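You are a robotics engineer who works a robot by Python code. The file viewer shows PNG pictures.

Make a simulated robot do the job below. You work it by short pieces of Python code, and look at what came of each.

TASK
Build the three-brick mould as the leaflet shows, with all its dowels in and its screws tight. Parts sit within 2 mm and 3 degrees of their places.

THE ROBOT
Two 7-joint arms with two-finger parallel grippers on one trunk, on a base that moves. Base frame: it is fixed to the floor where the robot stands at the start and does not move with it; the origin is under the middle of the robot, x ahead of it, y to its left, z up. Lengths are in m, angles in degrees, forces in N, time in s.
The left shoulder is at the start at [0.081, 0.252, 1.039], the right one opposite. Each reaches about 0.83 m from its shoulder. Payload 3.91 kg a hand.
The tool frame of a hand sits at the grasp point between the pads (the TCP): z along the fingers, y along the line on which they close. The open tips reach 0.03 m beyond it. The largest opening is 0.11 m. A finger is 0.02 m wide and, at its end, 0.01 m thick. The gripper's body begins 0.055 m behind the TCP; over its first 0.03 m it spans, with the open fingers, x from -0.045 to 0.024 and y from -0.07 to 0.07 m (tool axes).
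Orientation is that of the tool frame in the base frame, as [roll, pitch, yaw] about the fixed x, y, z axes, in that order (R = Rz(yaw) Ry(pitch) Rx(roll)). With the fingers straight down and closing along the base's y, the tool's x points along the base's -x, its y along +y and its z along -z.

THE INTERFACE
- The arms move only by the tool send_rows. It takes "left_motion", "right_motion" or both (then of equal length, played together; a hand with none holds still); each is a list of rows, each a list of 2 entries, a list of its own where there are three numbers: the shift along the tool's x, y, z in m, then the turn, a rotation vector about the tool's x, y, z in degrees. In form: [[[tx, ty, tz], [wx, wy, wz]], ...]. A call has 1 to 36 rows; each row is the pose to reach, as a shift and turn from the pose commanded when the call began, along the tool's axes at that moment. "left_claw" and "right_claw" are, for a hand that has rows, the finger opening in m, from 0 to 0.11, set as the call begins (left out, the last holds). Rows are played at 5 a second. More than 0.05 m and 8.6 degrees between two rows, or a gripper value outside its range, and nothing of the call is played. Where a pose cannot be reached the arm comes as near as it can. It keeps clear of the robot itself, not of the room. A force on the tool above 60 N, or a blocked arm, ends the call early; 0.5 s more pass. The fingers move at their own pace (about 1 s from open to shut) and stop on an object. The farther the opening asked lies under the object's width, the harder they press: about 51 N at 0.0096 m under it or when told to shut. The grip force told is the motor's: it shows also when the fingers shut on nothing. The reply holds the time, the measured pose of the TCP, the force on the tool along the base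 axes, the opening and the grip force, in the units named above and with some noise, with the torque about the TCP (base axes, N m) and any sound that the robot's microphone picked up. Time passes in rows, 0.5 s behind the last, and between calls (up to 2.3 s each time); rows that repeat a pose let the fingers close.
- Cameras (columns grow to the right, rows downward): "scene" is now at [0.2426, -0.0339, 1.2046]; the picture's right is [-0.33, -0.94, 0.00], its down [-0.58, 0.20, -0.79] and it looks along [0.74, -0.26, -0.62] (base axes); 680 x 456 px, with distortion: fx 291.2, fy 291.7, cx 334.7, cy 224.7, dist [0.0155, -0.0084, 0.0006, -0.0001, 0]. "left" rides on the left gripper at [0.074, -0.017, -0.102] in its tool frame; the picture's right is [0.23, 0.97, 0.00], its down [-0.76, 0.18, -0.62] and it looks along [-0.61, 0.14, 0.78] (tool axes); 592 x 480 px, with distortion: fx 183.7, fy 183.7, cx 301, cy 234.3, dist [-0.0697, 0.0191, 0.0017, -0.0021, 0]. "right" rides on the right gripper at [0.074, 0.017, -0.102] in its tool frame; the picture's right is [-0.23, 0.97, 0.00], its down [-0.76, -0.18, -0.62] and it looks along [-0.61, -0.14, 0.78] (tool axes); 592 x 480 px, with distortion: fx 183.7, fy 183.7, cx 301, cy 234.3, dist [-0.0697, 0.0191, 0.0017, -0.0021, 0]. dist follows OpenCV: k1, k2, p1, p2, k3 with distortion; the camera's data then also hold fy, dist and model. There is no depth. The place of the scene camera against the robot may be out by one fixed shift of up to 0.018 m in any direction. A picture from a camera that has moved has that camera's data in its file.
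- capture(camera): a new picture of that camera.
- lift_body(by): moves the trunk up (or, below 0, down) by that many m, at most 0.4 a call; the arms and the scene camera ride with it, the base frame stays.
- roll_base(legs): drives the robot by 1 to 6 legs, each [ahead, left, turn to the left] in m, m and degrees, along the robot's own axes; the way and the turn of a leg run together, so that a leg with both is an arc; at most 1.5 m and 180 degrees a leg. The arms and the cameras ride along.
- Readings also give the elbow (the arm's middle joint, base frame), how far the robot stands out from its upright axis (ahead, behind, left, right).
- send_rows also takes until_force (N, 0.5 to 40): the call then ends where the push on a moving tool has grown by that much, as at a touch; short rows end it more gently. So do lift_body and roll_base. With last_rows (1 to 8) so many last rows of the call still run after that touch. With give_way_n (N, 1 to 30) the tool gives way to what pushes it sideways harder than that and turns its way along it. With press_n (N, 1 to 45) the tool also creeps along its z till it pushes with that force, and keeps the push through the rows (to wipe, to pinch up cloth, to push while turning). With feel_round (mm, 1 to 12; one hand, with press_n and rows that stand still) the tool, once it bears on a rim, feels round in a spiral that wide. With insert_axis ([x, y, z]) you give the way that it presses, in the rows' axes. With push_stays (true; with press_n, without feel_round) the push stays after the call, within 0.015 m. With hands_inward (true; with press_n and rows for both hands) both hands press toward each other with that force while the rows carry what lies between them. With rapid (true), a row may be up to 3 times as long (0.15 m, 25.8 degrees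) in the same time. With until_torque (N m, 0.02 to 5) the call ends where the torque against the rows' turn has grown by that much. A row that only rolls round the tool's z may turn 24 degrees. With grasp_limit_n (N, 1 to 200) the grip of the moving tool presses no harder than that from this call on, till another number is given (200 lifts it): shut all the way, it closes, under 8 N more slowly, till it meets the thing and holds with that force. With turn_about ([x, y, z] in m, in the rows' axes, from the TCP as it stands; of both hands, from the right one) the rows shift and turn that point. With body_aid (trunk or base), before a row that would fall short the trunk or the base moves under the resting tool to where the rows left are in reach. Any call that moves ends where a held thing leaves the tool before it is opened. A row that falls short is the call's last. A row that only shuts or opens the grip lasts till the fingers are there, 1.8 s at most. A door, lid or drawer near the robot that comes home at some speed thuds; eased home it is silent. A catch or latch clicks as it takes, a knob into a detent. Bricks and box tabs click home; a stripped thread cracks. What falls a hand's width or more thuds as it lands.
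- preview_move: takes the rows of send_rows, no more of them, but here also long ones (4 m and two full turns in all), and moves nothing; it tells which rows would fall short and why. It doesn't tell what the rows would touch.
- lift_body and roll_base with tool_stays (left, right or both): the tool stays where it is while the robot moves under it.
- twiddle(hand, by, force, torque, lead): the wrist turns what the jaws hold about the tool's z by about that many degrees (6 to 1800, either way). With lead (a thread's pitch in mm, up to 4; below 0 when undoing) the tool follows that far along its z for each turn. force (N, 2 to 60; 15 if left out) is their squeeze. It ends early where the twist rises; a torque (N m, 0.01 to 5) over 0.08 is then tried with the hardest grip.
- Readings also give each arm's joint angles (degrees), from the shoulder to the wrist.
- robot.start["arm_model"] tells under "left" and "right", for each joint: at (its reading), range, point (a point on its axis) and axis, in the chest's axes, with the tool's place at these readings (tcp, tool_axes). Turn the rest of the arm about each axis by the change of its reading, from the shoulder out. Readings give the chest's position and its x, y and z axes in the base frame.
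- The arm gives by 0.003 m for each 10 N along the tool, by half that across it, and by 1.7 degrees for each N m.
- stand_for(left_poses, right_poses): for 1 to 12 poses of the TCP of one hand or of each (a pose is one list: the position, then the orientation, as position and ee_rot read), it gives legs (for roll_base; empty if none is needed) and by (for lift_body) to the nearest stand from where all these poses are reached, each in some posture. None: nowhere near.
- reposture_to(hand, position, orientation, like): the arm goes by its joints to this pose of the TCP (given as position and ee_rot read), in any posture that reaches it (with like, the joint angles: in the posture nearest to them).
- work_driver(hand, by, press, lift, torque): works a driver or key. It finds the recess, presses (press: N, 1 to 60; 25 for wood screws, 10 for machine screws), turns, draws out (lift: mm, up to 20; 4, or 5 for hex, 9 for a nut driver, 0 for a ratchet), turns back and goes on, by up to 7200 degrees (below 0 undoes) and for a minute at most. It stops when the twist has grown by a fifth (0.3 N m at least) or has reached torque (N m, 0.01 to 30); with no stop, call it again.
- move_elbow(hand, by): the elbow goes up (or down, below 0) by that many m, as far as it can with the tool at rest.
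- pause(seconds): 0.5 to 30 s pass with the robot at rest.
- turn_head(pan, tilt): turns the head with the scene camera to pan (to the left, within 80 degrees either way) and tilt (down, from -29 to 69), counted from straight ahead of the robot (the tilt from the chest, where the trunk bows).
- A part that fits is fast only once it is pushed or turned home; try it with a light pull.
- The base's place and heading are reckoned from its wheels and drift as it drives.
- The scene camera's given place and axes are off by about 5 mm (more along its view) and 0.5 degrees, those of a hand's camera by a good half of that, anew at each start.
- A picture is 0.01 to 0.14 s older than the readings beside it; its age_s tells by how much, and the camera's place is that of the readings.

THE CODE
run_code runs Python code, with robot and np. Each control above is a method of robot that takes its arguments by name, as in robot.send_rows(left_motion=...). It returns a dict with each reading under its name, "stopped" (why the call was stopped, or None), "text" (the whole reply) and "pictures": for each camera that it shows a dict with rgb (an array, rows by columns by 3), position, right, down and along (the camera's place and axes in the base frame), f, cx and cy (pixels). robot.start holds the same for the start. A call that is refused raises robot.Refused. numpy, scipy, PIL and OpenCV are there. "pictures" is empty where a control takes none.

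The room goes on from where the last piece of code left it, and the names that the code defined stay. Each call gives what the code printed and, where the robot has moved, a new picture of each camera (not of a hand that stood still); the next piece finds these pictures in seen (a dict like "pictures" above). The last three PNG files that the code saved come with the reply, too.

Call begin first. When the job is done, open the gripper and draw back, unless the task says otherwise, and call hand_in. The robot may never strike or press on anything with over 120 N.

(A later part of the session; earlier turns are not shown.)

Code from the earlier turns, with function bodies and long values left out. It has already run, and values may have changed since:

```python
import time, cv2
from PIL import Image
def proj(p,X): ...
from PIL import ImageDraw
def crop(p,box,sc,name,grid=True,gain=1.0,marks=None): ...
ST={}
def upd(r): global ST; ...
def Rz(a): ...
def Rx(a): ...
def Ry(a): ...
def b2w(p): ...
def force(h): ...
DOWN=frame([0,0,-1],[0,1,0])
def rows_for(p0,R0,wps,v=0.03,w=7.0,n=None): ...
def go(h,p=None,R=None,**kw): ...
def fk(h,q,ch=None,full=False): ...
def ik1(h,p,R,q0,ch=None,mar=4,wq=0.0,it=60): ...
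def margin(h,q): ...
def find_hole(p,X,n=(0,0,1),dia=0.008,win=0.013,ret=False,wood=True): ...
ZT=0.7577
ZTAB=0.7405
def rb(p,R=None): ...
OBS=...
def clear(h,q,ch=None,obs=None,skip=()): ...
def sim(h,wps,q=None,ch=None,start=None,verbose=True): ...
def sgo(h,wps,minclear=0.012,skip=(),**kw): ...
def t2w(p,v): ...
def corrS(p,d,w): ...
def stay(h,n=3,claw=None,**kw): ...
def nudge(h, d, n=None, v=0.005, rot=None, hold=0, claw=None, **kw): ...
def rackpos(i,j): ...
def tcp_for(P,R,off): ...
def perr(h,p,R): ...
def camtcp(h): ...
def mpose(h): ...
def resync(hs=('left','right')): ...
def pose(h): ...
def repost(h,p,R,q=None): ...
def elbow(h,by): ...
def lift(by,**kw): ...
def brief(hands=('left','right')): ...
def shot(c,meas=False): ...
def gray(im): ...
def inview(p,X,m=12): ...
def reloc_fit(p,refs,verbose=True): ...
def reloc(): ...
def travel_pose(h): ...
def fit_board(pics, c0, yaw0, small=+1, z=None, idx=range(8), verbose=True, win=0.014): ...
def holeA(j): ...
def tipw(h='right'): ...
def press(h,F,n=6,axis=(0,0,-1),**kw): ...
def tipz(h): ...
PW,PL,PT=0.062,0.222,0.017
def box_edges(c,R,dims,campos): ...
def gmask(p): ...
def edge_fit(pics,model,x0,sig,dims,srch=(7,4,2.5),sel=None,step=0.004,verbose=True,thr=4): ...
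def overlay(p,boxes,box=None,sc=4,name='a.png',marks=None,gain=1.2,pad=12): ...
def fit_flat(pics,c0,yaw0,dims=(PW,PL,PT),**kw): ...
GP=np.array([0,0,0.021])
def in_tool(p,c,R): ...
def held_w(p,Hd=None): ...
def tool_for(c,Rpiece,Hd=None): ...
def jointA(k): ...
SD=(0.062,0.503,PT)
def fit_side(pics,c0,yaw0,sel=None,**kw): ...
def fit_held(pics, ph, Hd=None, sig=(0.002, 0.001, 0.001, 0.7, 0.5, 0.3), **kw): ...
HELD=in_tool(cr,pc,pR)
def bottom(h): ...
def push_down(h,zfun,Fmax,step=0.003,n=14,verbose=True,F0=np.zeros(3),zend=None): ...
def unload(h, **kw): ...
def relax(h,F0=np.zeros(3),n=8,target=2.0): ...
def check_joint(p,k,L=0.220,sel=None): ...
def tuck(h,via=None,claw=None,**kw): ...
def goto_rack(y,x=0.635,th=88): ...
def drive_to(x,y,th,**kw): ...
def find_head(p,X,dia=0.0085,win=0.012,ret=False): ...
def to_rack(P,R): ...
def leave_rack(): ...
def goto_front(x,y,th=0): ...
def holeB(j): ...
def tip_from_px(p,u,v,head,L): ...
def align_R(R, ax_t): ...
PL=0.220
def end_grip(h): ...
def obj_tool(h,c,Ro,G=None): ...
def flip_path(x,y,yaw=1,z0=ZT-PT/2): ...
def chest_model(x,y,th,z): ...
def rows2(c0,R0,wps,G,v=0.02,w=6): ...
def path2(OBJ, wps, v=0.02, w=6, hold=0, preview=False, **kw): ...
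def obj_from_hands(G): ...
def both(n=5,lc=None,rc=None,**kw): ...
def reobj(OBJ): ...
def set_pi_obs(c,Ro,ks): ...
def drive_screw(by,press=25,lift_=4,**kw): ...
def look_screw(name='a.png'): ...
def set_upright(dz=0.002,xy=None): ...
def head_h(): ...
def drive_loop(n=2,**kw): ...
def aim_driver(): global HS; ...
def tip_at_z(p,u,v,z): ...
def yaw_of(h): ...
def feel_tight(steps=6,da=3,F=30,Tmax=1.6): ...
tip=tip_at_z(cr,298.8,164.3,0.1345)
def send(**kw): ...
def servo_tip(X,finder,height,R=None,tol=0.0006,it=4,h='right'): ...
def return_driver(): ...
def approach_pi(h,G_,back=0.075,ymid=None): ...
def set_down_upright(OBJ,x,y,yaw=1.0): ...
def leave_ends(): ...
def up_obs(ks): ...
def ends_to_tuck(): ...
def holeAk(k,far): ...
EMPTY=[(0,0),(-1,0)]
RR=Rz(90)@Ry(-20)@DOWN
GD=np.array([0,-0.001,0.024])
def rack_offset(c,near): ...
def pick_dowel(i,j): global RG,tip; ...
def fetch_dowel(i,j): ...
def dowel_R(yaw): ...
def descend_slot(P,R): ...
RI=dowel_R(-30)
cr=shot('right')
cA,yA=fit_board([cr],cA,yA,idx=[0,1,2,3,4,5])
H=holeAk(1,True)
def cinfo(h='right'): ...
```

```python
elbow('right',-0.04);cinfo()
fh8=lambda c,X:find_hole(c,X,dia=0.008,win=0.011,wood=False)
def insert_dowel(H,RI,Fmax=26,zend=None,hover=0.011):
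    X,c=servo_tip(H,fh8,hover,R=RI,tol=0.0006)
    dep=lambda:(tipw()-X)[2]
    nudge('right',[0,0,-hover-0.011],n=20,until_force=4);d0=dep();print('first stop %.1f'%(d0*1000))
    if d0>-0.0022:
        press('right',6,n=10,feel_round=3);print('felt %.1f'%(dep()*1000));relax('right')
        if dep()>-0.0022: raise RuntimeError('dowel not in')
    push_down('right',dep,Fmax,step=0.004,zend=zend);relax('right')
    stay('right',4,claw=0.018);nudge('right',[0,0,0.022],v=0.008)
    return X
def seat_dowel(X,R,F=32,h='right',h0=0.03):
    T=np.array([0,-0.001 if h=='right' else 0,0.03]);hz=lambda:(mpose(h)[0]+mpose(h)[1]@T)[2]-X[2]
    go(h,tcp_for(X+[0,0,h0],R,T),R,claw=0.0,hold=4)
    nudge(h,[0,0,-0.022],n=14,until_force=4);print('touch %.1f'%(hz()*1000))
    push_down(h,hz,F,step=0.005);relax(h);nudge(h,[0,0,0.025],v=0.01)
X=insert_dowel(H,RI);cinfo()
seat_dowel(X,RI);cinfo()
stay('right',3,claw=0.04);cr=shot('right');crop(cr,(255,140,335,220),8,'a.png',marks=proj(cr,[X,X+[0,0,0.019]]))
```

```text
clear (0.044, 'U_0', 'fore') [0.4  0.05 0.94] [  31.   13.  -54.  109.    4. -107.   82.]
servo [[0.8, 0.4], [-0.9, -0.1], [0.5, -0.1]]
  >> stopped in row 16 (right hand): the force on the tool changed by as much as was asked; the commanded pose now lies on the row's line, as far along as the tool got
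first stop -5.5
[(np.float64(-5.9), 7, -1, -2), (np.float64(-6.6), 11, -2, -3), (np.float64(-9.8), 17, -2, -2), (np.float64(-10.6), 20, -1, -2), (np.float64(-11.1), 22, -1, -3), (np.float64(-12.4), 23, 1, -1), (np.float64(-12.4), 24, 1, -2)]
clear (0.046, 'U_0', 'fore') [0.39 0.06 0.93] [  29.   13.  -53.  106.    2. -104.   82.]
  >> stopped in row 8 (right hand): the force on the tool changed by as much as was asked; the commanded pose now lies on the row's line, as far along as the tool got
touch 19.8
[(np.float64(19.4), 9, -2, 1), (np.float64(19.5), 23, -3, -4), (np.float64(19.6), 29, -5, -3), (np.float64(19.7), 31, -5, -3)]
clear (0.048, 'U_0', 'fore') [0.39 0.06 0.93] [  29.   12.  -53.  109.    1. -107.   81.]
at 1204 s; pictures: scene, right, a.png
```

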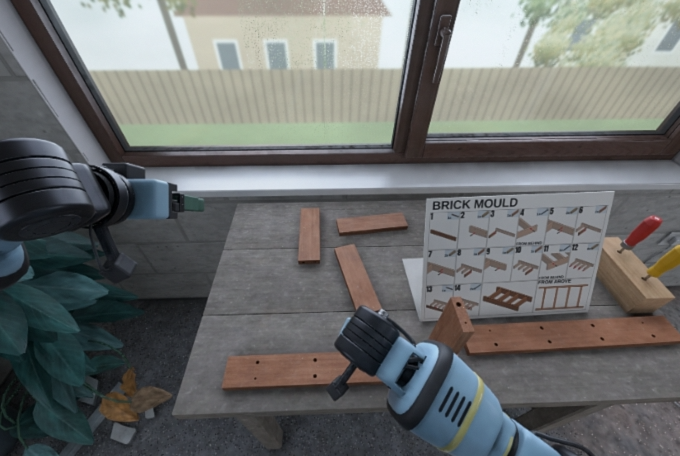

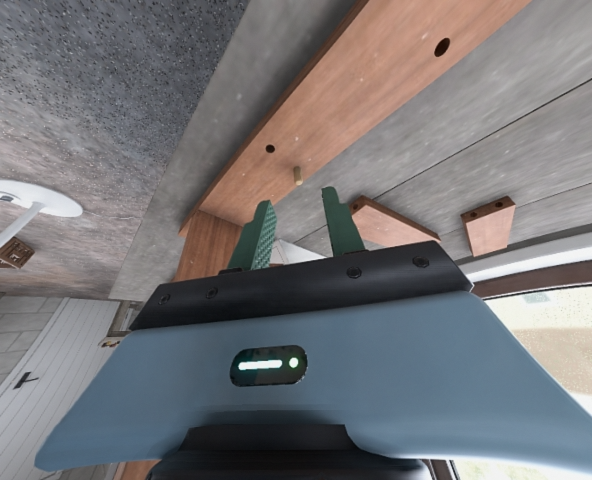

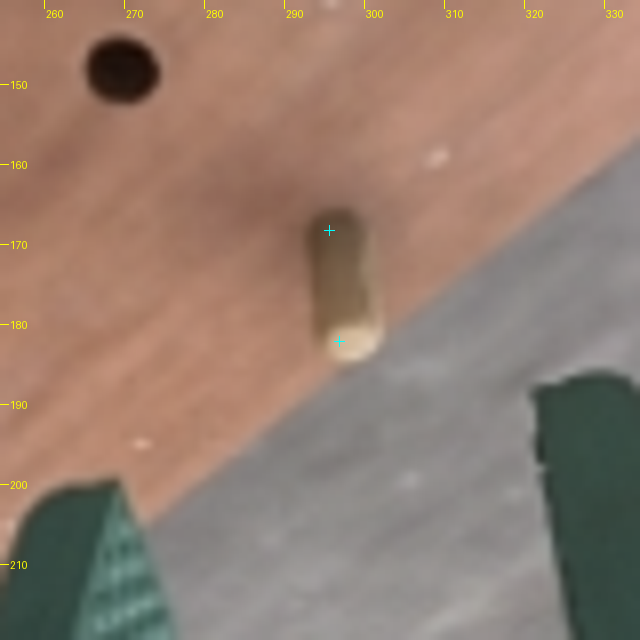

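```python
def set_elbow(h,z,tol=0.015):
    ez=b2w(ST[h+'_elbow'])[2]
    if abs(ez-z)>tol: 
        r=upd(robot.move_elbow(hand=h,by=float(z-ez)));resync([h])
def exit_slot(H):
    sgo('right',[([H[0]-0.01,H[1]+0.015,0.90],Rz(-30)@Ry(-45)@DOWN),([H[0]+0.03,H[1]+0.01,1.10],Rz(-15)@Ry(-50)@DOWN)]);cinfo();tuck('right',claw=0.03)
def enter_slot(H,P,R):
    sgo('right',[([H[0]+0.03,H[1]+0.01,1.10],Rz(-15)@Ry(-50)@DOWN)]);set_elbow('right',0.97)
    sgo('right',[([H[0]-0.01,H[1]+0.015,0.90],Rz(-30)@Ry(-45)@DOWN)]);set_elbow('right',0.925);cinfo()
    sgo('right',[(P,R)],hold=1);cinfo()
def place_dowel_side(k,far,by):
    global cA,yA
    leave_rack();goto_front(0.25,by)
    H=holeAk(k,far);RI=dowel_R(-30)
    enter_slot(H,tcp_for(H+[0,0,0.03],RI,tip),RI)
    cr=shot('right');f=find_hole(cr,H,dia=0.008,win=0.014)
    if f is None: raise RuntimeError('hole not seen')
    print('hole off',np.round((f['P']-H)*1000,1));cA=cA+(f['P']-H)*0.7
    X=insert_dowel(f['P'],RI);seat_dowel(X,RI)
    stay('right',3,claw=0.04);cr=shot('right');crop(cr,(255,140,335,220),5,'b.png',marks=proj(cr,[X,X+[0,0,0.019]]))
    exit_slot(H)
def push_down(h,zfun,Fmax,step=0.003,n=14,verbose=True,F0=np.zeros(3),zend=None):
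    log=[]
    for i in range(n):
        F=force(h)-F0
        lat=np.r_[F[:2],0]*0.00012 if i else np.zeros(3)
        d=np.array([0,0,-min(step,max(0.0012,(Fmax-F[2])*0.0004))])+lat
        r=nudge(h,d,n=2,hold=2);F=force(h)-F0;log.append('%.1f@%.0fN'%(zfun()*1000,F[2]))
        if F[2]>Fmax-2 or r['stopped'] or (zend is not None and zfun()<zend):break
    if verbose:print(' '.join(log),'lat',np.round(F[:2]))
def extra(r):
    ls=[l for l in r['text'].split('\n') if not any(l.startswith(k) for k in('clock','left_','right_','trunk travel','robot x','stands out','chest ','head pan','left joints allow','right joints allow')) and 'changed by as much as was asked' not in l]
    if ls: print('  >>',' | '.join(ls))
exit_slot(H)
fetch_dowel(1,0);place_dowel_side(1,False,0.36)
```

```text
(resync right 4.2 mm)
clear (0.156, 'U_0', 'body') [0.59 0.04 1.34] [ 121.   16. -111.  132.   55.  -98.  131.]
  (resync right 4.2 mm)
reloc shift [ 0.1 11.3] rot 0.52 inl 27 / 27 med 0.18
reloc shift [-0.7  0.6] rot 0.14 inl 29 / 29 med 0.12
at [ 0.6355 -0.768  88.3231]
rack off [[1.7, -1.5], [1.4, -1.9], [1.7, -1.7]]
rack off [[0.5, -1.8], [0.0, -1.9]]
gap 0.0061 F [-0.5 -0.2 -0.7] tip [ 0.0073 -0.001   0.0443]
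  (resync right 4.2 mm)
reloc shift [13.5 -4.1] rot -0.86 inl 14 / 14 med 0.15
at [ 0.2662  0.3517 -1.4414]
  (resync right 4.0 mm)
clear (0.051, 'U_0', 'fore') [0.58 0.08 1.12] [  81.    8. -114.  118.   34. -115.  144.]
clear (0.015, 'U_0', 'fore') [0.56 0.01 1.1 ] [  76.   20. -108.  112.   41.  -89.  131.]
hole off [-1.4  2.4  0. ]
servo [[-0.0, -0.8], [-0.2, -0.6], [-0.3, 0.5]]
first stop -1.3
  >> the right tool went since the first touch: [0.0023, 0.0035, -0.0067] | stopped in row 10 (right hand): it sank and bears again, or is held from two sides; the commanded pose is now the measured one
felt -8.7
  (resync right 5.6 mm)
-9.0@11N -11.1@0N -12.5@22N -12.6@27N lat [-3. -5.]
  (resync right 4.6 mm)
touch 23.4
23.4@11N 20.7@17N 18.7@18N 17.4@34N lat [-5. -3.]
clear (0.16, 'U_0', 'body') [0.59 0.05 1.35] [ 122.   11. -111.  134.   59. -101.  137.]
  (resync right 4.0 mm)
at 1307 s; pictures: scene, right, left, a.png, b.png
```

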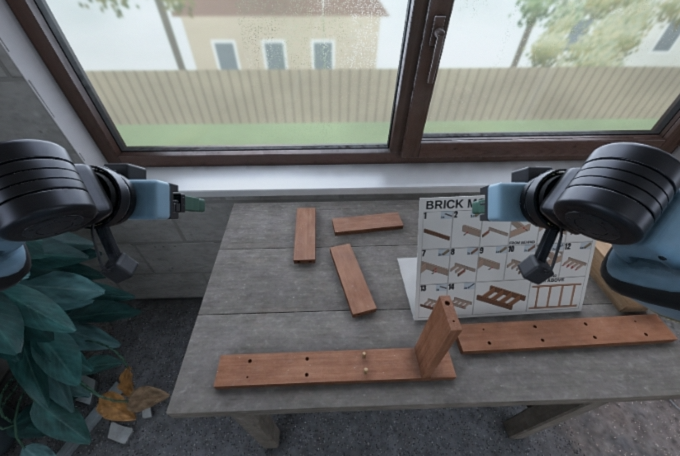

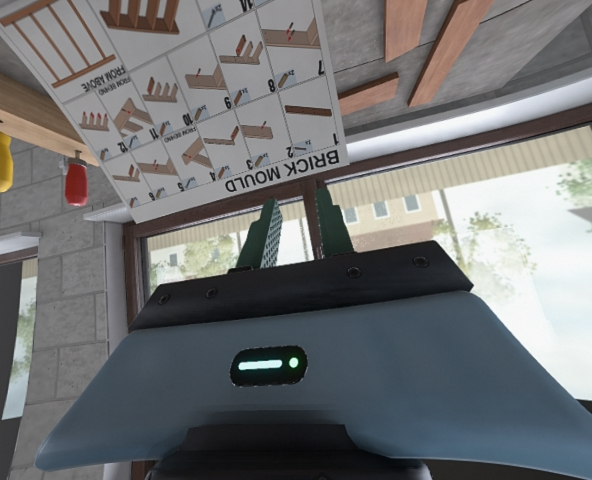

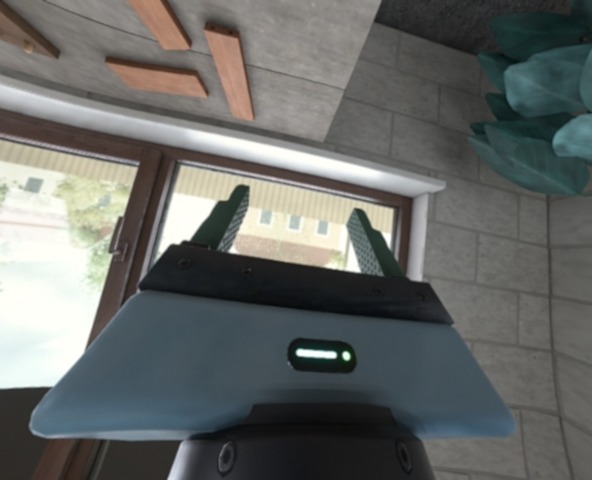

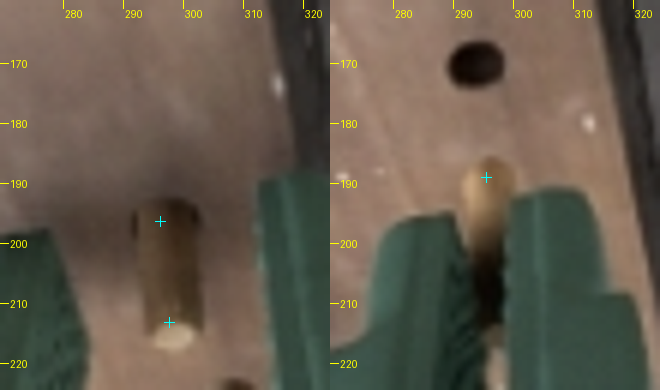

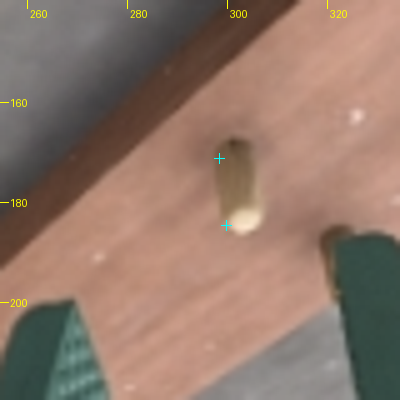

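```python
def swivel(h,P,R,q0,ch=None,skip=('table','U_side','B')):
    # all postures along the self-motion from q0: (elbow z, margin, clearance, q)
    out=[];q,e=ik1(h,np.array(P),R,q0,ch,mar=0.5)
    if e>1e-3:return out
    for sg in(1,-1):
        qq=q.copy();nprev=None
        for i in range(40):
            pp,RR_,pts,axs=fk(h,qq,ch,True);J=np.vstack([np.cross(axs,pp-pts).T,axs.T]);n=np.linalg.svd(J)[2][-1]
            if nprev is None:n=n*sg*np.sign(n[2])
            elif n@nprev<0:n=-n
            nprev=n;out.append((pts[3][2],margin(h,qq).min(),clear(h,qq,ch,skip=skip)[0],qq.copy()))
            qq,e=ik1(h,np.array(P),R,qq+n*7,ch,mar=-30,it=6)
            if margin(h,qq).min()<0:break
    return sorted(out,key=lambda o:o[0])
up_obs([0,1]);ch=chest_model(0.25,0.40,0,1.25);H=holeAk(2,True)
for P_,R_ in[([H[0]+0.06,H[1]+0.01,1.05],Ry(-75)@DOWN),([H[0]+0.04,H[1]+0.01,0.92],Ry(-75)@DOWN),([H[0]+0.0,H[1]+0.01,0.87],Ry(-55)@DOWN),(H+[-0.01,0,0.07],Ry(-20)@DOWN),(H+[-0.01,0,0.07],Rz(-15)@Ry(-20)@DOWN),(H+[-0.01,0,0.03],Rz(-15)@Ry(-20)@DOWN)]:
    o=swivel('right',P_,R_,[40,20,-60,110,15,-90,70],ch);print(np.round(P_,2),[(round(float(a),2),int(b),c) for a,b,c,_ in o[::3]])
up_obs([0])
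```

```text
[0.69 0.4  1.05] [(0.93, 15, 0.086), (0.93, 9, 0.086), (0.94, 23, 0.076), (0.95, 25, 0.063), (0.99, 20, 0.048), (1.01, 16, 0.027), (1.06, 11, 0.027), (1.11, 8, 0.062), (1.16, 7, 0.084), (1.22, 8, 0.086), (1.27, 11, 0.086), (1.32, 15, 0.086), (1.36, 8, 0.086)]
[0.67 0.4  0.92] [(0.91, 22, 0.046), (0.92, 26, 0.046), (0.92, 13, 0.046), (0.93, 32, 0.046), (0.94, 3, 0.046), (0.96, 29, 0.046), (0.98, 24, 0.046), (1.02, 18, 0.024), (1.06, 13, 0.016), (1.11, 10, 0.014), (1.15, 10, 0.024), (1.19, 8, 0.041), (1.22, 0, 0.046)]
[0.63 0.4  0.87] [(0.91, 23, 0.047), (0.92, 27, 0.047), (0.92, 14, 0.047), (0.93, 30, 0.047), (0.94, 5, 0.047), (0.95, 25, 0.047), (0.98, 22, 0.047), (1.01, 19, 0.033), (1.05, 17, 0.019), (1.1, 18, 0.022), (1.14, 18, 0.031), (1.19, 9, 0.047), (1.23, 1, 0.047)]
[0.62 0.39 0.83] [(0.92, 17, 0.036), (0.92, 11, 0.036), (0.93, 17, 0.036), (0.94, 1, 0.036), (0.95, 18, 0.016), (0.97, 20, 0.008), (1.01, 24, -0.002), (1.05, 29, -0.007), (1.1, 36, 0.0), (1.15, 29, 0.012), (1.2, 18, 0.027), (1.24, 7, 0.036)]
[0.62 0.39 0.83] [(0.93, 15, 0.043), (0.93, 10, 0.043), (0.93, 13, 0.042), (0.94, 1, 0.043), (0.96, 13, 0.022), (0.98, 15, 0.009), (1.01, 19, -0.005), (1.05, 24, -0.009), (1.1, 31, 0.001), (1.15, 29, 0.019), (1.19, 18, 0.036), (1.24, 8, 0.043)]
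[0.62 0.39 0.79] [(0.92, 16, 0.043), (0.93, 21, 0.043), (0.93, 7, 0.043), (0.94, 20, 0.035), (0.95, 20, 0.025), (0.97, 21, 0.014), (1.0, 24, -0.004), (1.04, 29, -0.018), (1.08, 31, -0.021), (1.13, 26, -0.008), (1.17, 14, 0.014), (1.21, 4, 0.034)]
at 1307 s; pictures: none, as the robot has not moved
```

```python
def assert_clear(h,P,R,lim=0.02,skip=('table','U_side','B')):
    q,e=ik1(h,np.array(P),R,ST[h+'_joint angles'],mar=1);c=clear(h,q,skip=skip)
    if c[0]<lim: raise RuntimeError('too close %s'%(c,))
def enter_slot(H,P,R):
    sgo('right',[(rb([0.47,-0.22,1.11]),Ry(-78)@DOWN)]);set_elbow('right',0.94)
    sgo('right',[([H[0]+0.06,H[1]+0.01,1.10],Ry(-78)@DOWN)],minclear=0.02);set_elbow('right',0.93)
    sgo('right',[([H[0]+0.04,H[1]+0.01,0.92],Ry(-75)@DOWN)],minclear=0.02);set_elbow('right',0.915,0.01)
    sgo('right',[([H[0],H[1]+0.01,0.87],Ry(-55)@DOWN),(P,R)],hold=1,minclear=0.02);set_elbow('right',0.925,0.01);cinfo()
    assert_clear('right',P-[0,0,0.045],R)
def exit_slot(H):
    sgo('right',[([H[0],H[1]+0.01,0.87],Ry(-55)@DOWN),([H[0]+0.04,H[1]+0.01,0.92],Ry(-75)@DOWN)],minclear=0.015);cinfo()
    sgo('right',[([H[0]+0.06,H[1]+0.01,1.10],Ry(-78)@DOWN),(rb([0.47,-0.24,1.11]),Ry(-70)@DOWN)],minclear=0.015);tuck('right',claw=0.03)
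goto_front(0.31,0.22)
cD,yD=np.array([0.849,0.287,ZT-PT/2]),104.4
Rp=Rz(90+yD)@Ry(40)@DOWN;pg=tcp_for([cD[0],cD[1],ZTAB+0.0155],Rp,GP)
wp=[([0.78,0.45,1.03],Rz(-60)@Ry(-10)@DOWN),([0.8,0.36,0.93],Rz(-120)@Ry(20)@DOWN),(pg+[0,0,0.07],Rp)]
sim('left',wp+[(pg,Rp)])
sgo('left',wp,claw=0.085,hold=1);brief('left')
c1=shot('left');cD,yD=fit_flat([c1],cD,yD);overlay(c1,[(cD,Rz(yD),(PW,PL,PT))])
```

```text
reloc shift [ 0.3 -1.7] rot 0.23 inl 18 / 19 med 0.15
at [0.3089 0.2158 0.5858]
sim left err 0.0000 margin 14 clear (0.042, 'leaf', 'body') q [  73.    9. -110.   71.   24.  -65.  -72.]
L [0.836  0.2828 0.8402] d [ 0.1 -0.5 -1.1] z [ 0.625  0.157 -0.765] y [ 0.249 -0.969  0.004] F [ 0.2 -0.2  0.4] T [ 0.01 -0.03 -0.01] gap 0.0852 gf 0.0 J [  80   13 -107   83   28  -73  -73]
edge fit [  0.8468   0.2887 104.7007] n 89 med 0.13
at 1315 s; pictures: scene, right, left, a.png
```

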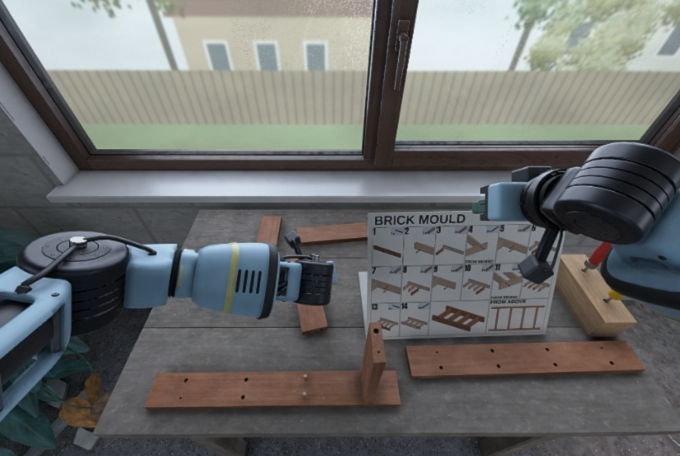

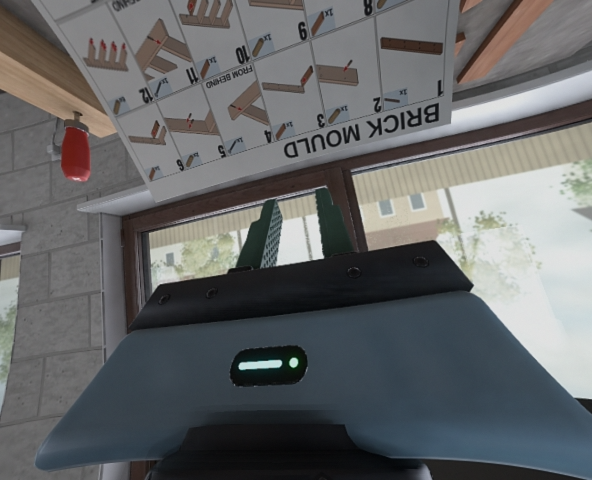

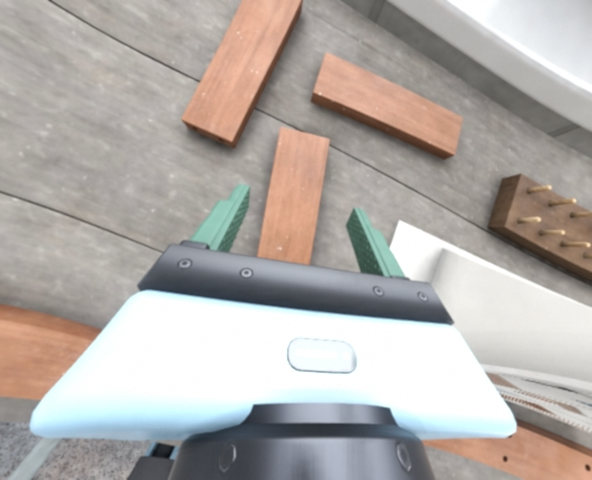

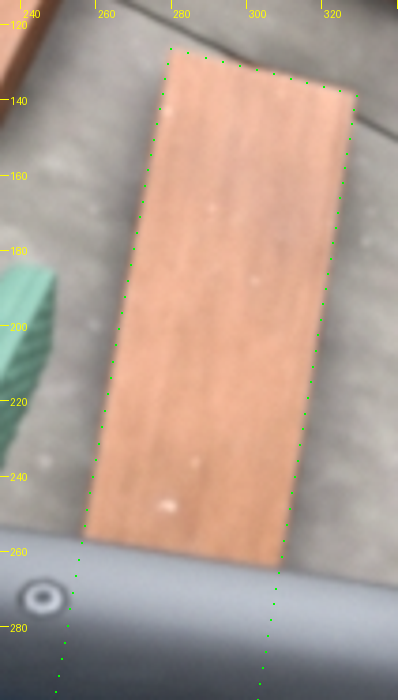

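```python
import inspect
names=['go','path','sgo','nudge','stay','both','press','push_down','relax','resync','tcp_for','tipw','tipz','shot','crop','top','overlay','fit_board','fit_side','fit_flat','fit_held','edge_fit','in_tool','held_w','tool_for','bottom','check_joint','servo_tip','up_obs','jointA','holeAk','brief','cinfo','pose','mpose','force','torque']
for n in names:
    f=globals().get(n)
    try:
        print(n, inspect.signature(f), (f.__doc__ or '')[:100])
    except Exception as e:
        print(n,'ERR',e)
print(cD,yD,cA,yA,GP)
print(pose('left'),mpose('left'))
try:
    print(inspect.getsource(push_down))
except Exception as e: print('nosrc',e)
```

```text
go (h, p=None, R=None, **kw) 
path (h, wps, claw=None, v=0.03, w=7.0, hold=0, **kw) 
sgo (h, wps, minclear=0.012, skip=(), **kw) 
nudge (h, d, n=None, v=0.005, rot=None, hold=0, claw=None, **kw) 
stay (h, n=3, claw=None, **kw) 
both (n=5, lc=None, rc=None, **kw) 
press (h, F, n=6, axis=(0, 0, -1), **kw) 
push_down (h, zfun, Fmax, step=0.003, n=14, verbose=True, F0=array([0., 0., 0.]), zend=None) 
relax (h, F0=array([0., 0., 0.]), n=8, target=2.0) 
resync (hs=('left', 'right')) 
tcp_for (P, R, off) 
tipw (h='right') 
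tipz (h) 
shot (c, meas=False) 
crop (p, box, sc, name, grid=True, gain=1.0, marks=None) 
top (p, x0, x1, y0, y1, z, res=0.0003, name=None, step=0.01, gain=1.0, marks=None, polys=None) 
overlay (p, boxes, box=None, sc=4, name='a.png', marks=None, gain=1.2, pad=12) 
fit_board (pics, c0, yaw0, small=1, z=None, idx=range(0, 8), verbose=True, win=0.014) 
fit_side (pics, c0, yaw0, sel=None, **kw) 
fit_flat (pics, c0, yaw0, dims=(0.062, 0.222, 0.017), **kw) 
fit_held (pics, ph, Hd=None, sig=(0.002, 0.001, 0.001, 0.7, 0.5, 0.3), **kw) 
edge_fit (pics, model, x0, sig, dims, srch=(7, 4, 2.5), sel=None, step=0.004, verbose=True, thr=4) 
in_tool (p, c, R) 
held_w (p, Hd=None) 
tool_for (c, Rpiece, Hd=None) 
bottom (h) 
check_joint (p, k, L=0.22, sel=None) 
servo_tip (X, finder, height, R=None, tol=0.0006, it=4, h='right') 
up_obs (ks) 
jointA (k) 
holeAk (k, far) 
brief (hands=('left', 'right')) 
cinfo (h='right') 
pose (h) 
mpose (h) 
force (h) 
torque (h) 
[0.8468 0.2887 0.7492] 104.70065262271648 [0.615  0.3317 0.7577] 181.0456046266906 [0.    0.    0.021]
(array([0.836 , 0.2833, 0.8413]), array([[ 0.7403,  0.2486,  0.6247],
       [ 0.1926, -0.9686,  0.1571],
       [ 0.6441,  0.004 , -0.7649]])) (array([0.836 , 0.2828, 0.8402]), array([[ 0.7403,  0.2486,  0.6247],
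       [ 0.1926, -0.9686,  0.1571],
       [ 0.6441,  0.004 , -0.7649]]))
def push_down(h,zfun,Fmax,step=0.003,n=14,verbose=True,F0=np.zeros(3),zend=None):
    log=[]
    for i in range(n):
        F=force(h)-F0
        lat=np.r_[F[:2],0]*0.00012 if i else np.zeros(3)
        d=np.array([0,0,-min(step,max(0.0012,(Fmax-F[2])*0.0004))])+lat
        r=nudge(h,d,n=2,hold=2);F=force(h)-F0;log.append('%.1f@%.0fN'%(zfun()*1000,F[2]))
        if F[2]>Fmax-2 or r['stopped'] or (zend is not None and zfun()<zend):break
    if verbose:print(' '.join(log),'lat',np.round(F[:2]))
at 1315 s; pictures: none, as the robot has not moved
```

```python
cl=shot('left');cs_=shot('scene')
c_,y_=fit_flat([cl],cD,yD,srch=(4,2.5,1.5))
overlay(cl,[(c_,Rz(y_),(PW,PL,PT))],name='a.png')
Image.fromarray(cs_['rgb']).resize((1020,684)).save('b.png')
brief()
Rp=Rz(90+yD)@Ry(40)@DOWN; print(np.round(Rp,3)); pg=tcp_for([cD[0],cD[1],ZTAB+0.0155],Rp,GP);print(pg)
print(HELD)
```

```text
edge fit [  0.8468   0.2887 104.6949] n 88 med 0.11
L [0.836  0.2828 0.8402] d [ 0.1 -0.5 -1.1] z [ 0.625  0.157 -0.765] y [ 0.249 -0.969  0.004] F [ 0.2 -0.2  0.4] T [ 0.01 -0.03 -0.01] gap 0.0852 gf 0.0 J [  80   13 -107   83   28  -73  -73]
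R [ 0.7802 -0.0409  1.1061] d [-0.1  0.4  0.4] z [ 0.705  0.012 -0.71 ] y [-0.008  1.     0.009] F [ 0.5 -0.4  0.2] T [ 0.01 -0.01 -0.06] gap 0.03 gf 0.1 J [ 57  51 -38 131  39 -93  54]
[[ 0.741  0.254  0.622]
 [ 0.194 -0.967  0.163]
 [ 0.643  0.    -0.766]]
[0.8338 0.2853 0.7721]
(array([-0.0053, -0.0007,  0.025 ]), array([[ 0.0018, -0.7662,  0.6426],
       [-1.    ,  0.0026,  0.0058],
       [-0.0061, -0.6426, -0.7661]]))
at 1315 s; pictures: a.png, b.png
```

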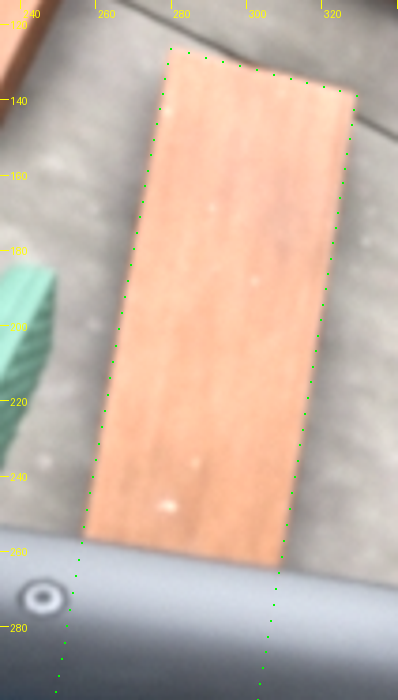

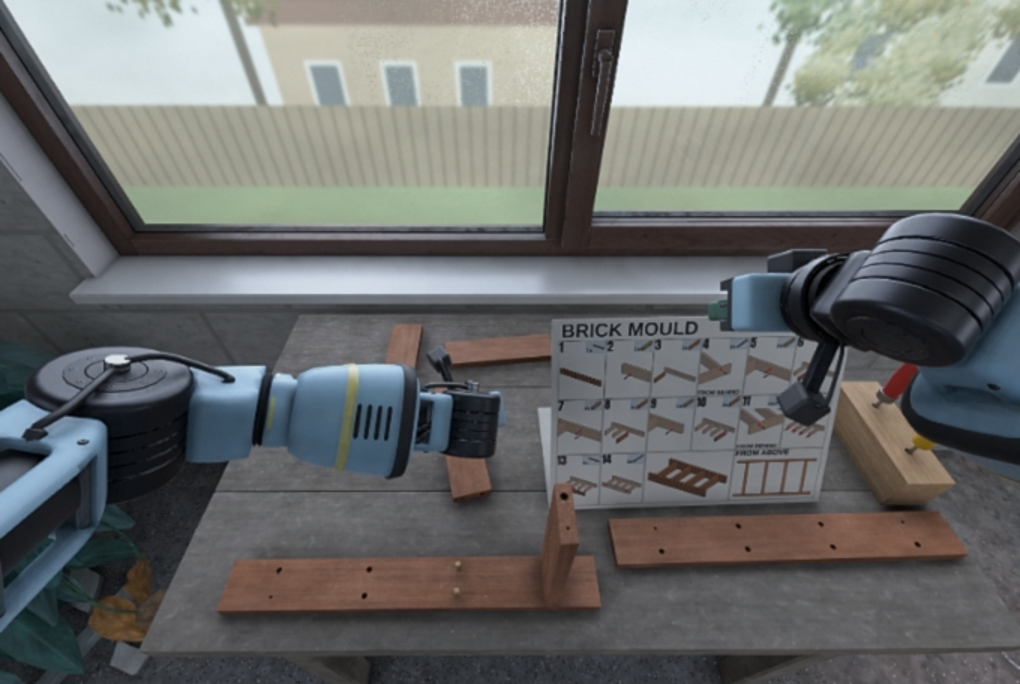

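```python
go('left',pg+[0,0,0.025],Rp,v=0.015,hold=1)
cl=shot('left');c_,y_=fit_flat([cl],cD,yD,srch=(4,2.5,1.5))
pg=tcp_for([c_[0],c_[1],ZTAB+0.0155],Rp,GP)
r=go('left',pg,Rp,v=0.005,until_force=5,hold=1);print(r['stopped']);brief('left')
r=stay('left',6,claw=0.04);brief('left')
c4=shot('left');c_,y_=fit_flat([c4],c_,y_,srch=(4,2.5,1.5));HELD=in_tool(c4,c_,Rz(y_));print(HELD)
overlay(c4,[(c_,Rz(y_),(PW,PL,PT))],name='a.png')
```

```text
edge fit [  0.8461   0.2872 104.74  ] n 86 med 0.21
None
L [0.832  0.2835 0.7728] d [-1.  -0.3  0.7] z [ 0.616  0.165 -0.77 ] y [ 0.253 -0.968 -0.005] F [-0.2 -0.7  0.9] T [-0.01 -0.03  0.02] gap 0.0852 gf 0.1 J [  73    9 -109   71   24  -67  -72]
L [0.832  0.2833 0.7727] d [-1.  -0.4  0.6] z [ 0.616  0.169 -0.769] y [ 0.257 -0.966 -0.007] F [-0.6 -0.   0. ] T [ 0.02 -0.12  0.  ] gap 0.0615 gf 50.7 J [  73    9 -109   71   24  -67  -72]
edge fit [  0.8463   0.2876 104.7064] n 67 med 0.36
(array([-0.004 , -0.0002,  0.0265]), array([[-0.0016, -0.7694,  0.6388],
       [-1.    , -0.0035, -0.0067],
       [ 0.0074, -0.6388, -0.7694]]))
at 1320 s; pictures: scene, left, a.png
```

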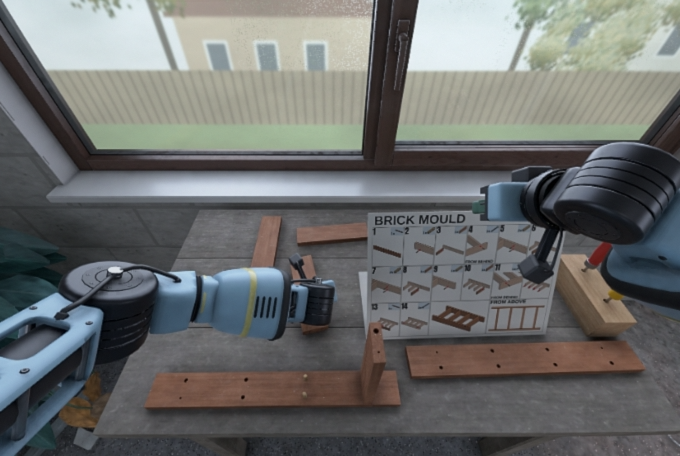

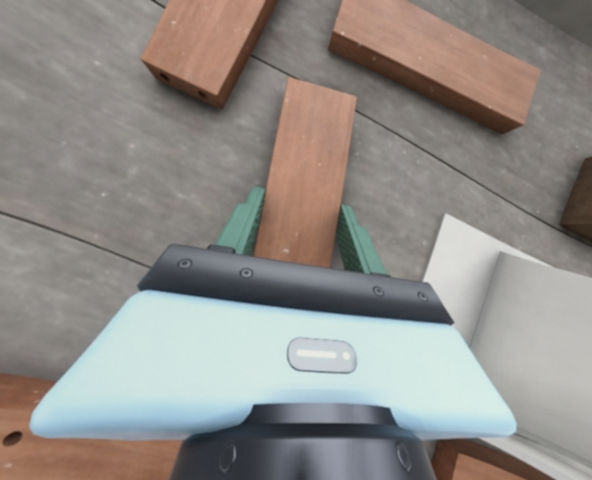

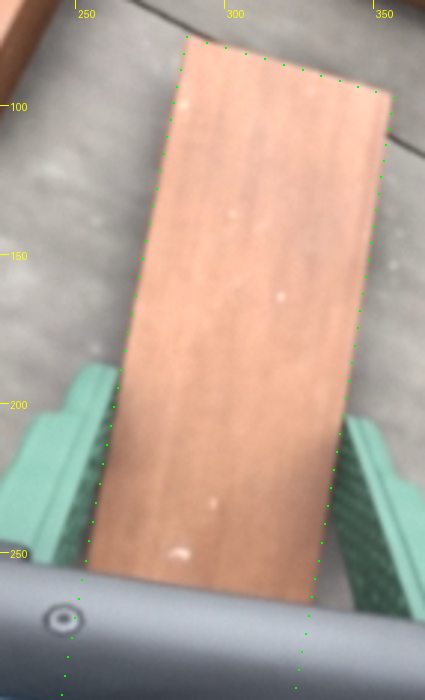

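```python
def held_clear(h,wps,skip=('table',),start=None):
    p0,R0=start or pose(h);best=(9,)
    G=np.array([[a*PW/2,b*PL/2,c*PT/2] for a in(-1,0,1) for b in np.linspace(-1,1,9) for c in(-1,1)])
    for p,R in rows_for(p0,R0,wps,0.02,5):
        P=p+(HELD[0]+G@HELD[1].T)@R.T
        for k,(c,Rr,hf) in OBS.items():
            if k in skip:continue
            d=np.linalg.norm(np.maximum(np.abs((P-c)@Rr)-hf,0),axis=1).min()
            if d<best[0]:best=(round(float(d),3),k,np.round(p,2))
    return best
def upright_wps(c0,y0,k,hover=0.04):
    J=jointA(k)
    return [tool_for([c0[0],c0[1],0.86],Rz(y0)),tool_for([0.76,J[1]+0.08,0.93],Rz((y0+yA)/2)@Rx(45)),tool_for([J[0]+0.01,J[1]+0.03,0.94],Rz(yA)@Rx(90)),tool_for(J+[0,0,PL/2+hover],Rz(yA)@Rx(90))]
wps=upright_wps(c_,y_,1)
q,em,w=sim('left',wps[:1]);q,em,w=sim('left',wps[1:],q=q,start=wps[0]);print(held_clear('left',wps))
print(wps[-1])
```

```text
sim left err 0.0000 margin 34 clear (0.043, 'leaf', 'body') q [  83.   15. -105.   89.   31.  -78.  -75.]
sim left err 0.0000 margin 19 clear (0.062, 'leaf', 'body') q [ 50.  51. -71. 123.  78. -43. -34.]
(0.04, 'U_side', array([0.62, 0.29, 0.92]))
(array([0.6161, 0.2926, 0.9215]), array([[-0.01  ,  0.9999,  0.0067],
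       [ 0.6387,  0.0115, -0.7694],
       [-0.7694, -0.0035, -0.6388]]))
at 1320 s; pictures: none, as the robot has not moved
```

```python
r=go('left',pose('left')[0]+[0,0,0.02],pose('left')[1],v=0.006,hold=1);brief('left')
r=sgo('left',wps,v=0.02,w=5,hold=2,minclear=0.015,skip=('table',));print(r['stopped']);brief('left')
cl=shot('left');cs_=shot('scene')
cs,ys=fit_side([cl],cA,yA,srch=(6,4,2.5));ch_,Rh_=fit_held([cl],cl,srch=(4,2.5,1.5))
overlay(cl,[(cs-[0,0,PT/2],Rz(ys),SD),(ch_,Rh_,(PW,PL,PT))],box=(200,40,420,280),sc=4,name='a.png',marks=[holeAk(1,0)+[0,0,0.0185],holeAk(1,1)+[0,0,0.0185]])
```

```text
L [0.8334 0.2824 0.7929] d [ 0.4 -1.4  0.8] z [ 0.613  0.167 -0.773] y [ 0.256 -0.967 -0.005] F [ 1.  -0.4 -1.7] T [-0.04 -0.01  0.02] gap 0.0615 gf 51.0 J [  75   10 -108   75   25  -69  -73]
None
L [0.615  0.2924 0.9216] d [-0.6 -0.1  0. ] z [ 0.012 -0.766 -0.643] y [1.    0.012 0.003] F [-0.   0.1 -2.5] T [0.04 0.01 0.01] gap 0.0615 gf 51.4 J [ 50  51 -71 124  77 -43 -33]
edge fit [  0.6163   0.3317 180.923 ] n 52 med 0.16
edge fit [ 0.0002 -0.0025 -0.0013  0.2412 -0.0076  0.1009] n 71 med 0.16
at 1328 s; pictures: scene, left, a.png
```

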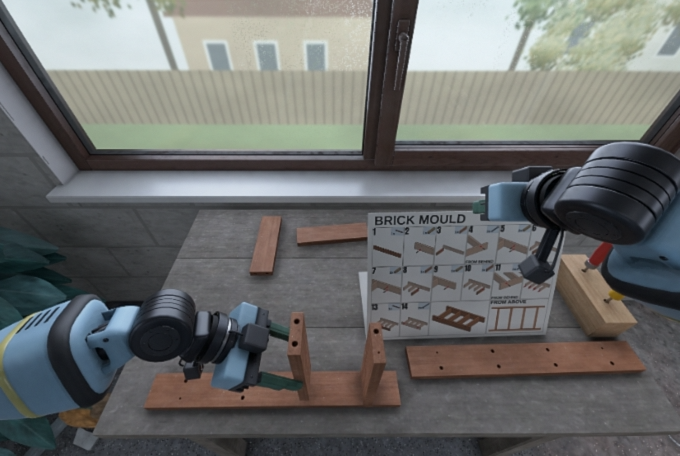

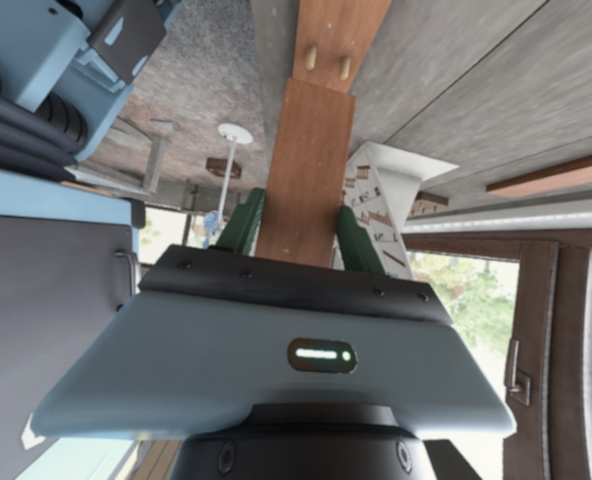

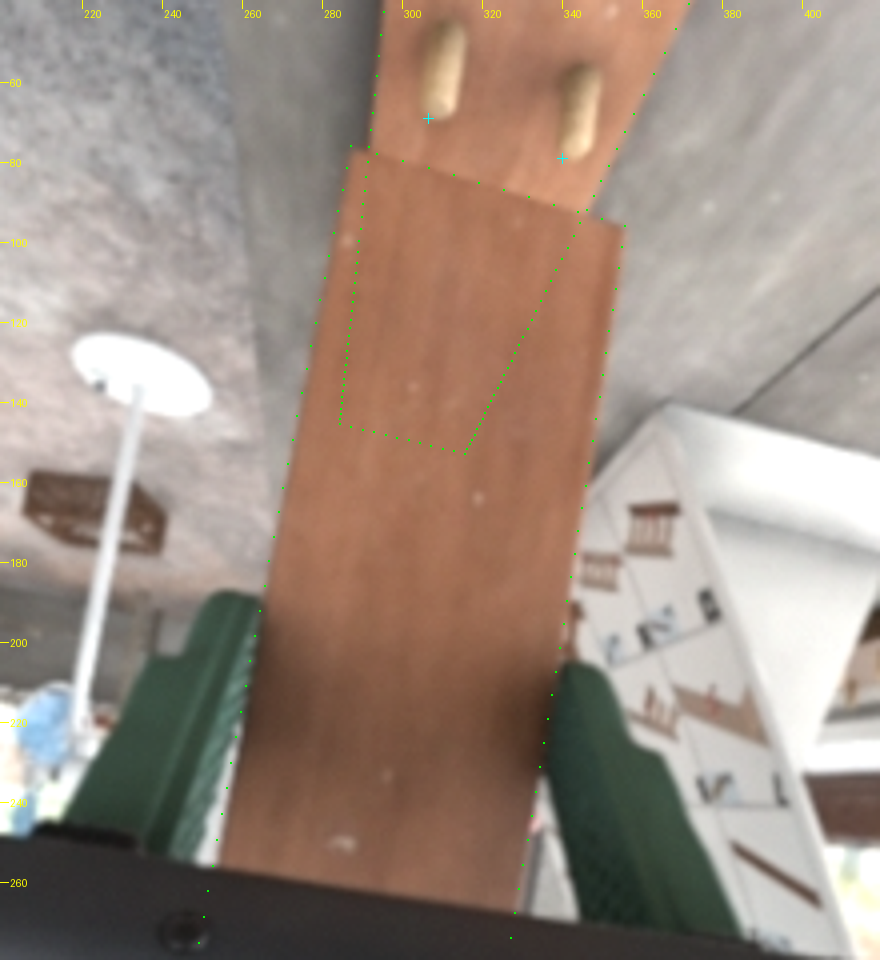

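```python
def dowel_sil(p,X,h=0.0185,r=0.004):
    a=np.linspace(0,2*np.pi,40)
    C=np.c_[np.cos(a),np.sin(a),0*a]
    P=np.vstack([X+C*r,X+C*r+[0,0,h-0.001],X+C*(r-0.001)+[0,0,h]])
    uv=proj(p,P).astype(np.float32);return cv2.convexHull(uv)[:,0]
def draw_polys(p,polys,box,sc,name,gain=1.2):
    im=crop(p,box,sc,name,gain=gain);d=ImageDraw.Draw(im)
    for pl in polys:
        pts=[((u-box[0]+.5)*sc,(v-box[1]+.5)*sc) for u,v in pl];d.line(pts+pts[:1],fill=(0,255,0))
    im.save(name)
cA,yA=cs,ys
draw_polys(cl,[dowel_sil(cl,holeAk(1,f)) for f in(0,1)],(285,30,365,100),10,'a.png')
print(np.array(cl['position']), holeAk(1,0),holeAk(1,1))
print('held',ch_,np.round(Rh_,3), 'bottom',ch_+Rh_@[0,-PL/2,0])
```

```text
[0.5964 0.4239 0.9298] [0.6013 0.2694 0.7577] [0.6333 0.2699 0.7577]
held [0.6157 0.2684 0.9051] [[-1.    -0.005 -0.019]
 [-0.019 -0.001  1.   ]
 [-0.005  1.     0.001]] bottom [0.6162 0.2685 0.7951]
at 1328 s; pictures: a.png
```

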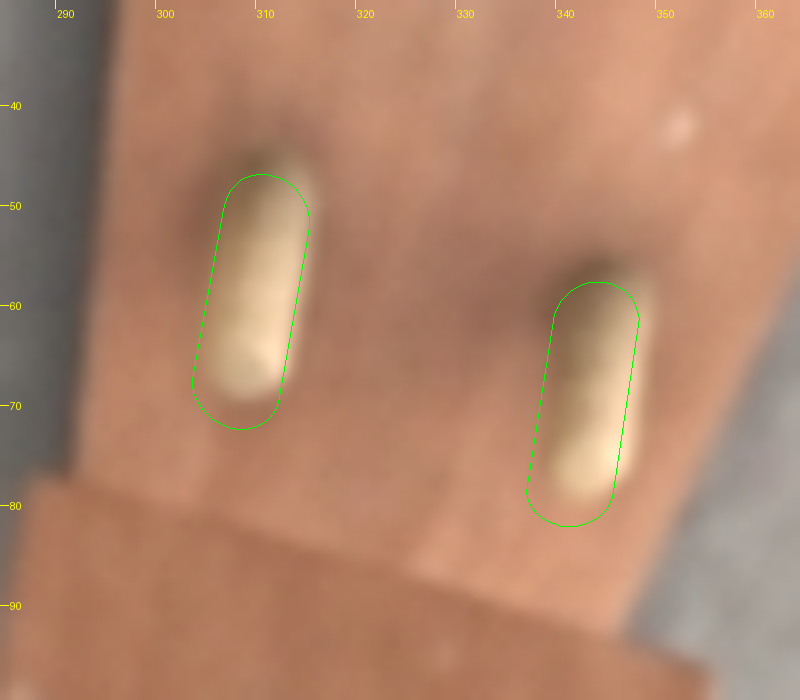

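```python
def dowel_sil(p,X,h=0.018,r=0.004):
    a=np.linspace(0,2*np.pi,32)
    C=np.c_[np.cos(a),np.sin(a),0*a]
    P=np.vstack([X+C*r,X+C*r+[0,0,h-0.0015],X+C*(r-0.0012)+[0,0,h]])
    uv=proj(p,P).astype(np.float32);return cv2.convexHull(uv)[:,0]
def fit_dowels(p,Xs,h=0.018,rng=0.005,name=None,each=False):
    im=p['rgb'].astype(np.float32);g=im[...,1]/(im[...,0]+1)
    U=np.vstack([dowel_sil(p,X,h) for X in Xs]);u0,v0=np.maximum(U.min(0).astype(int)-12,0);u1,v1=U.max(0).astype(int)+12
    S=6;G=cv2.resize(g[v0:v1,u0:u1],None,fx=S,fy=S,interpolation=cv2.INTER_CUBIC)
    def mask(d,Xs):
        m=np.zeros(G.shape,np.uint8)
        for X in Xs:
            pl=(dowel_sil(p,X+[d[0],d[1],0],h)-[u0,v0]+0.5)*S-0.5;cv2.fillConvexPoly(m,np.round(pl*16).astype(np.int32),1,shift=4)
        return m>0
    def score(d,Xs):
        m=mask(d,Xs);o=cv2.dilate(m.astype(np.uint8),np.ones((2*S*2+1,)*2,np.uint8))>0
        return G[m].mean()-G[o&~m].mean()
    def opt(Xs):
        d=np.zeros(2)
        for st,n in((rng/5,5),(0.0003,3),(0.0001,3)):
            c=[d+np.array([i,j])*st for i in range(-n,n+1) for j in range(-n,n+1)];s=[score(x,Xs) for x in c];d=c[int(np.argmax(s))]
        return d,max(s)
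    if each: ds=[opt([X]) for X in Xs];out=[X+np.r_[d,0] for X,(d,s) in zip(Xs,ds)];print('dowel off',[(np.round(d*1000,1).tolist(),round(float(s),3)) for d,s in ds])
    else: d,s=opt(Xs);out=[X+np.r_[d,0] for X in Xs];print('dowel off',np.round(d*1000,1),round(float(s),3))
    if name:draw_polys(p,[dowel_sil(p,X,h) for X in out],(u0,v0,u1,v1),min(10,800//(u1-u0)),name)
    return out
D=fit_dowels(cl,[holeAk(1,0),holeAk(1,1)],name='a.png',each=True);print(D)
```

```text
dowel off [([0.5, 2.1], 0.097), ([1.1, 2.2], 0.084)]
[array([0.6018, 0.2715, 0.7577]), array([0.6344, 0.2721, 0.7577])]
at 1328 s; pictures: a.png
```

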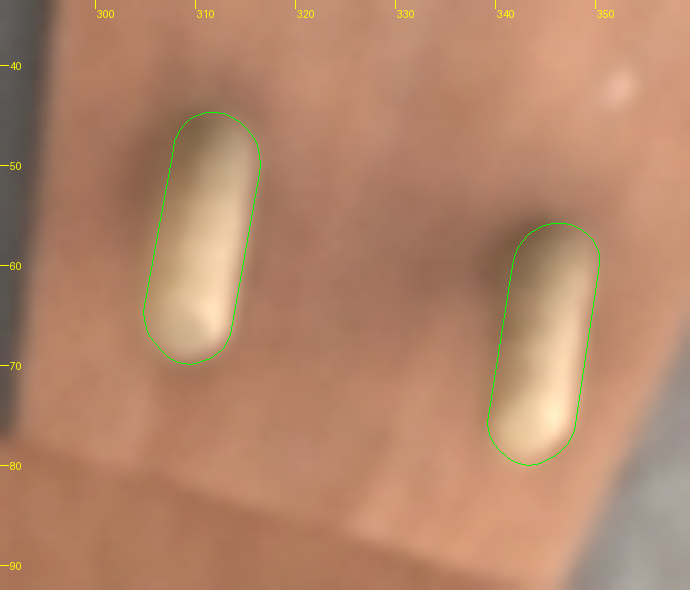

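```python
J=(D[0]+D[1])/2;cA=cA+(J-jointA(1))*[0.6,1,0]
H0=HELD;HELD=in_tool(cl,ch_,Rh_);print(H0[0],HELD[0])
go('left',*tool_for(jointA(1)+[0,0,PL/2+0.024],Rz(yA)@Rx(90)),v=0.006,hold=2)
cl=shot('left');ch_,Rh_=fit_held([cl],cl,srch=(3,2,1.5))
D=fit_dowels(cl,[holeAk(1,0),holeAk(1,1)],each=True,rng=0.003)
print(D,'bottom',ch_+Rh_@[0,-PL/2,0],np.round(Rh_,3))
overlay(cl,[(ch_,Rh_,(PW,PL,PT))],box=(270,30,380,130),sc=8,name='a.png',marks=[ch_+Rh_@[s*0.016,-PL/2,0] for s in(-1,1)]+[d+[0,0,0.018] for d in D]);brief('left')
```

```text
[-0.004  -0.0002  0.0265] [-0.0029 -0.0004  0.0291]
edge fit [-0.     -0.0003 -0.0001  0.0701 -0.0063  0.0338] n 69 med 0.16
dowel off [([1.2, 0.8], 0.088), ([1.6, 0.4], 0.079)]
[array([0.603 , 0.2724, 0.7577]), array([0.6354, 0.2725, 0.7577])] bottom [0.6175 0.2708 0.7815] [[-1.     0.003 -0.02 ]
 [-0.02   0.007  1.   ]
 [ 0.003  1.    -0.007]]
L [0.6155 0.2957 0.9071] d [-2.5 -0.2 -1.1] z [ 0.008 -0.77  -0.637] y [ 1.     0.014 -0.004] F [-0.3 -0.4 -2. ] T [ 0.03 -0.03 -0.03] gap 0.0615 gf 51.5 J [ 49  51 -72 122  78 -41 -36]
at 1329 s; pictures: scene, left, a.png
```

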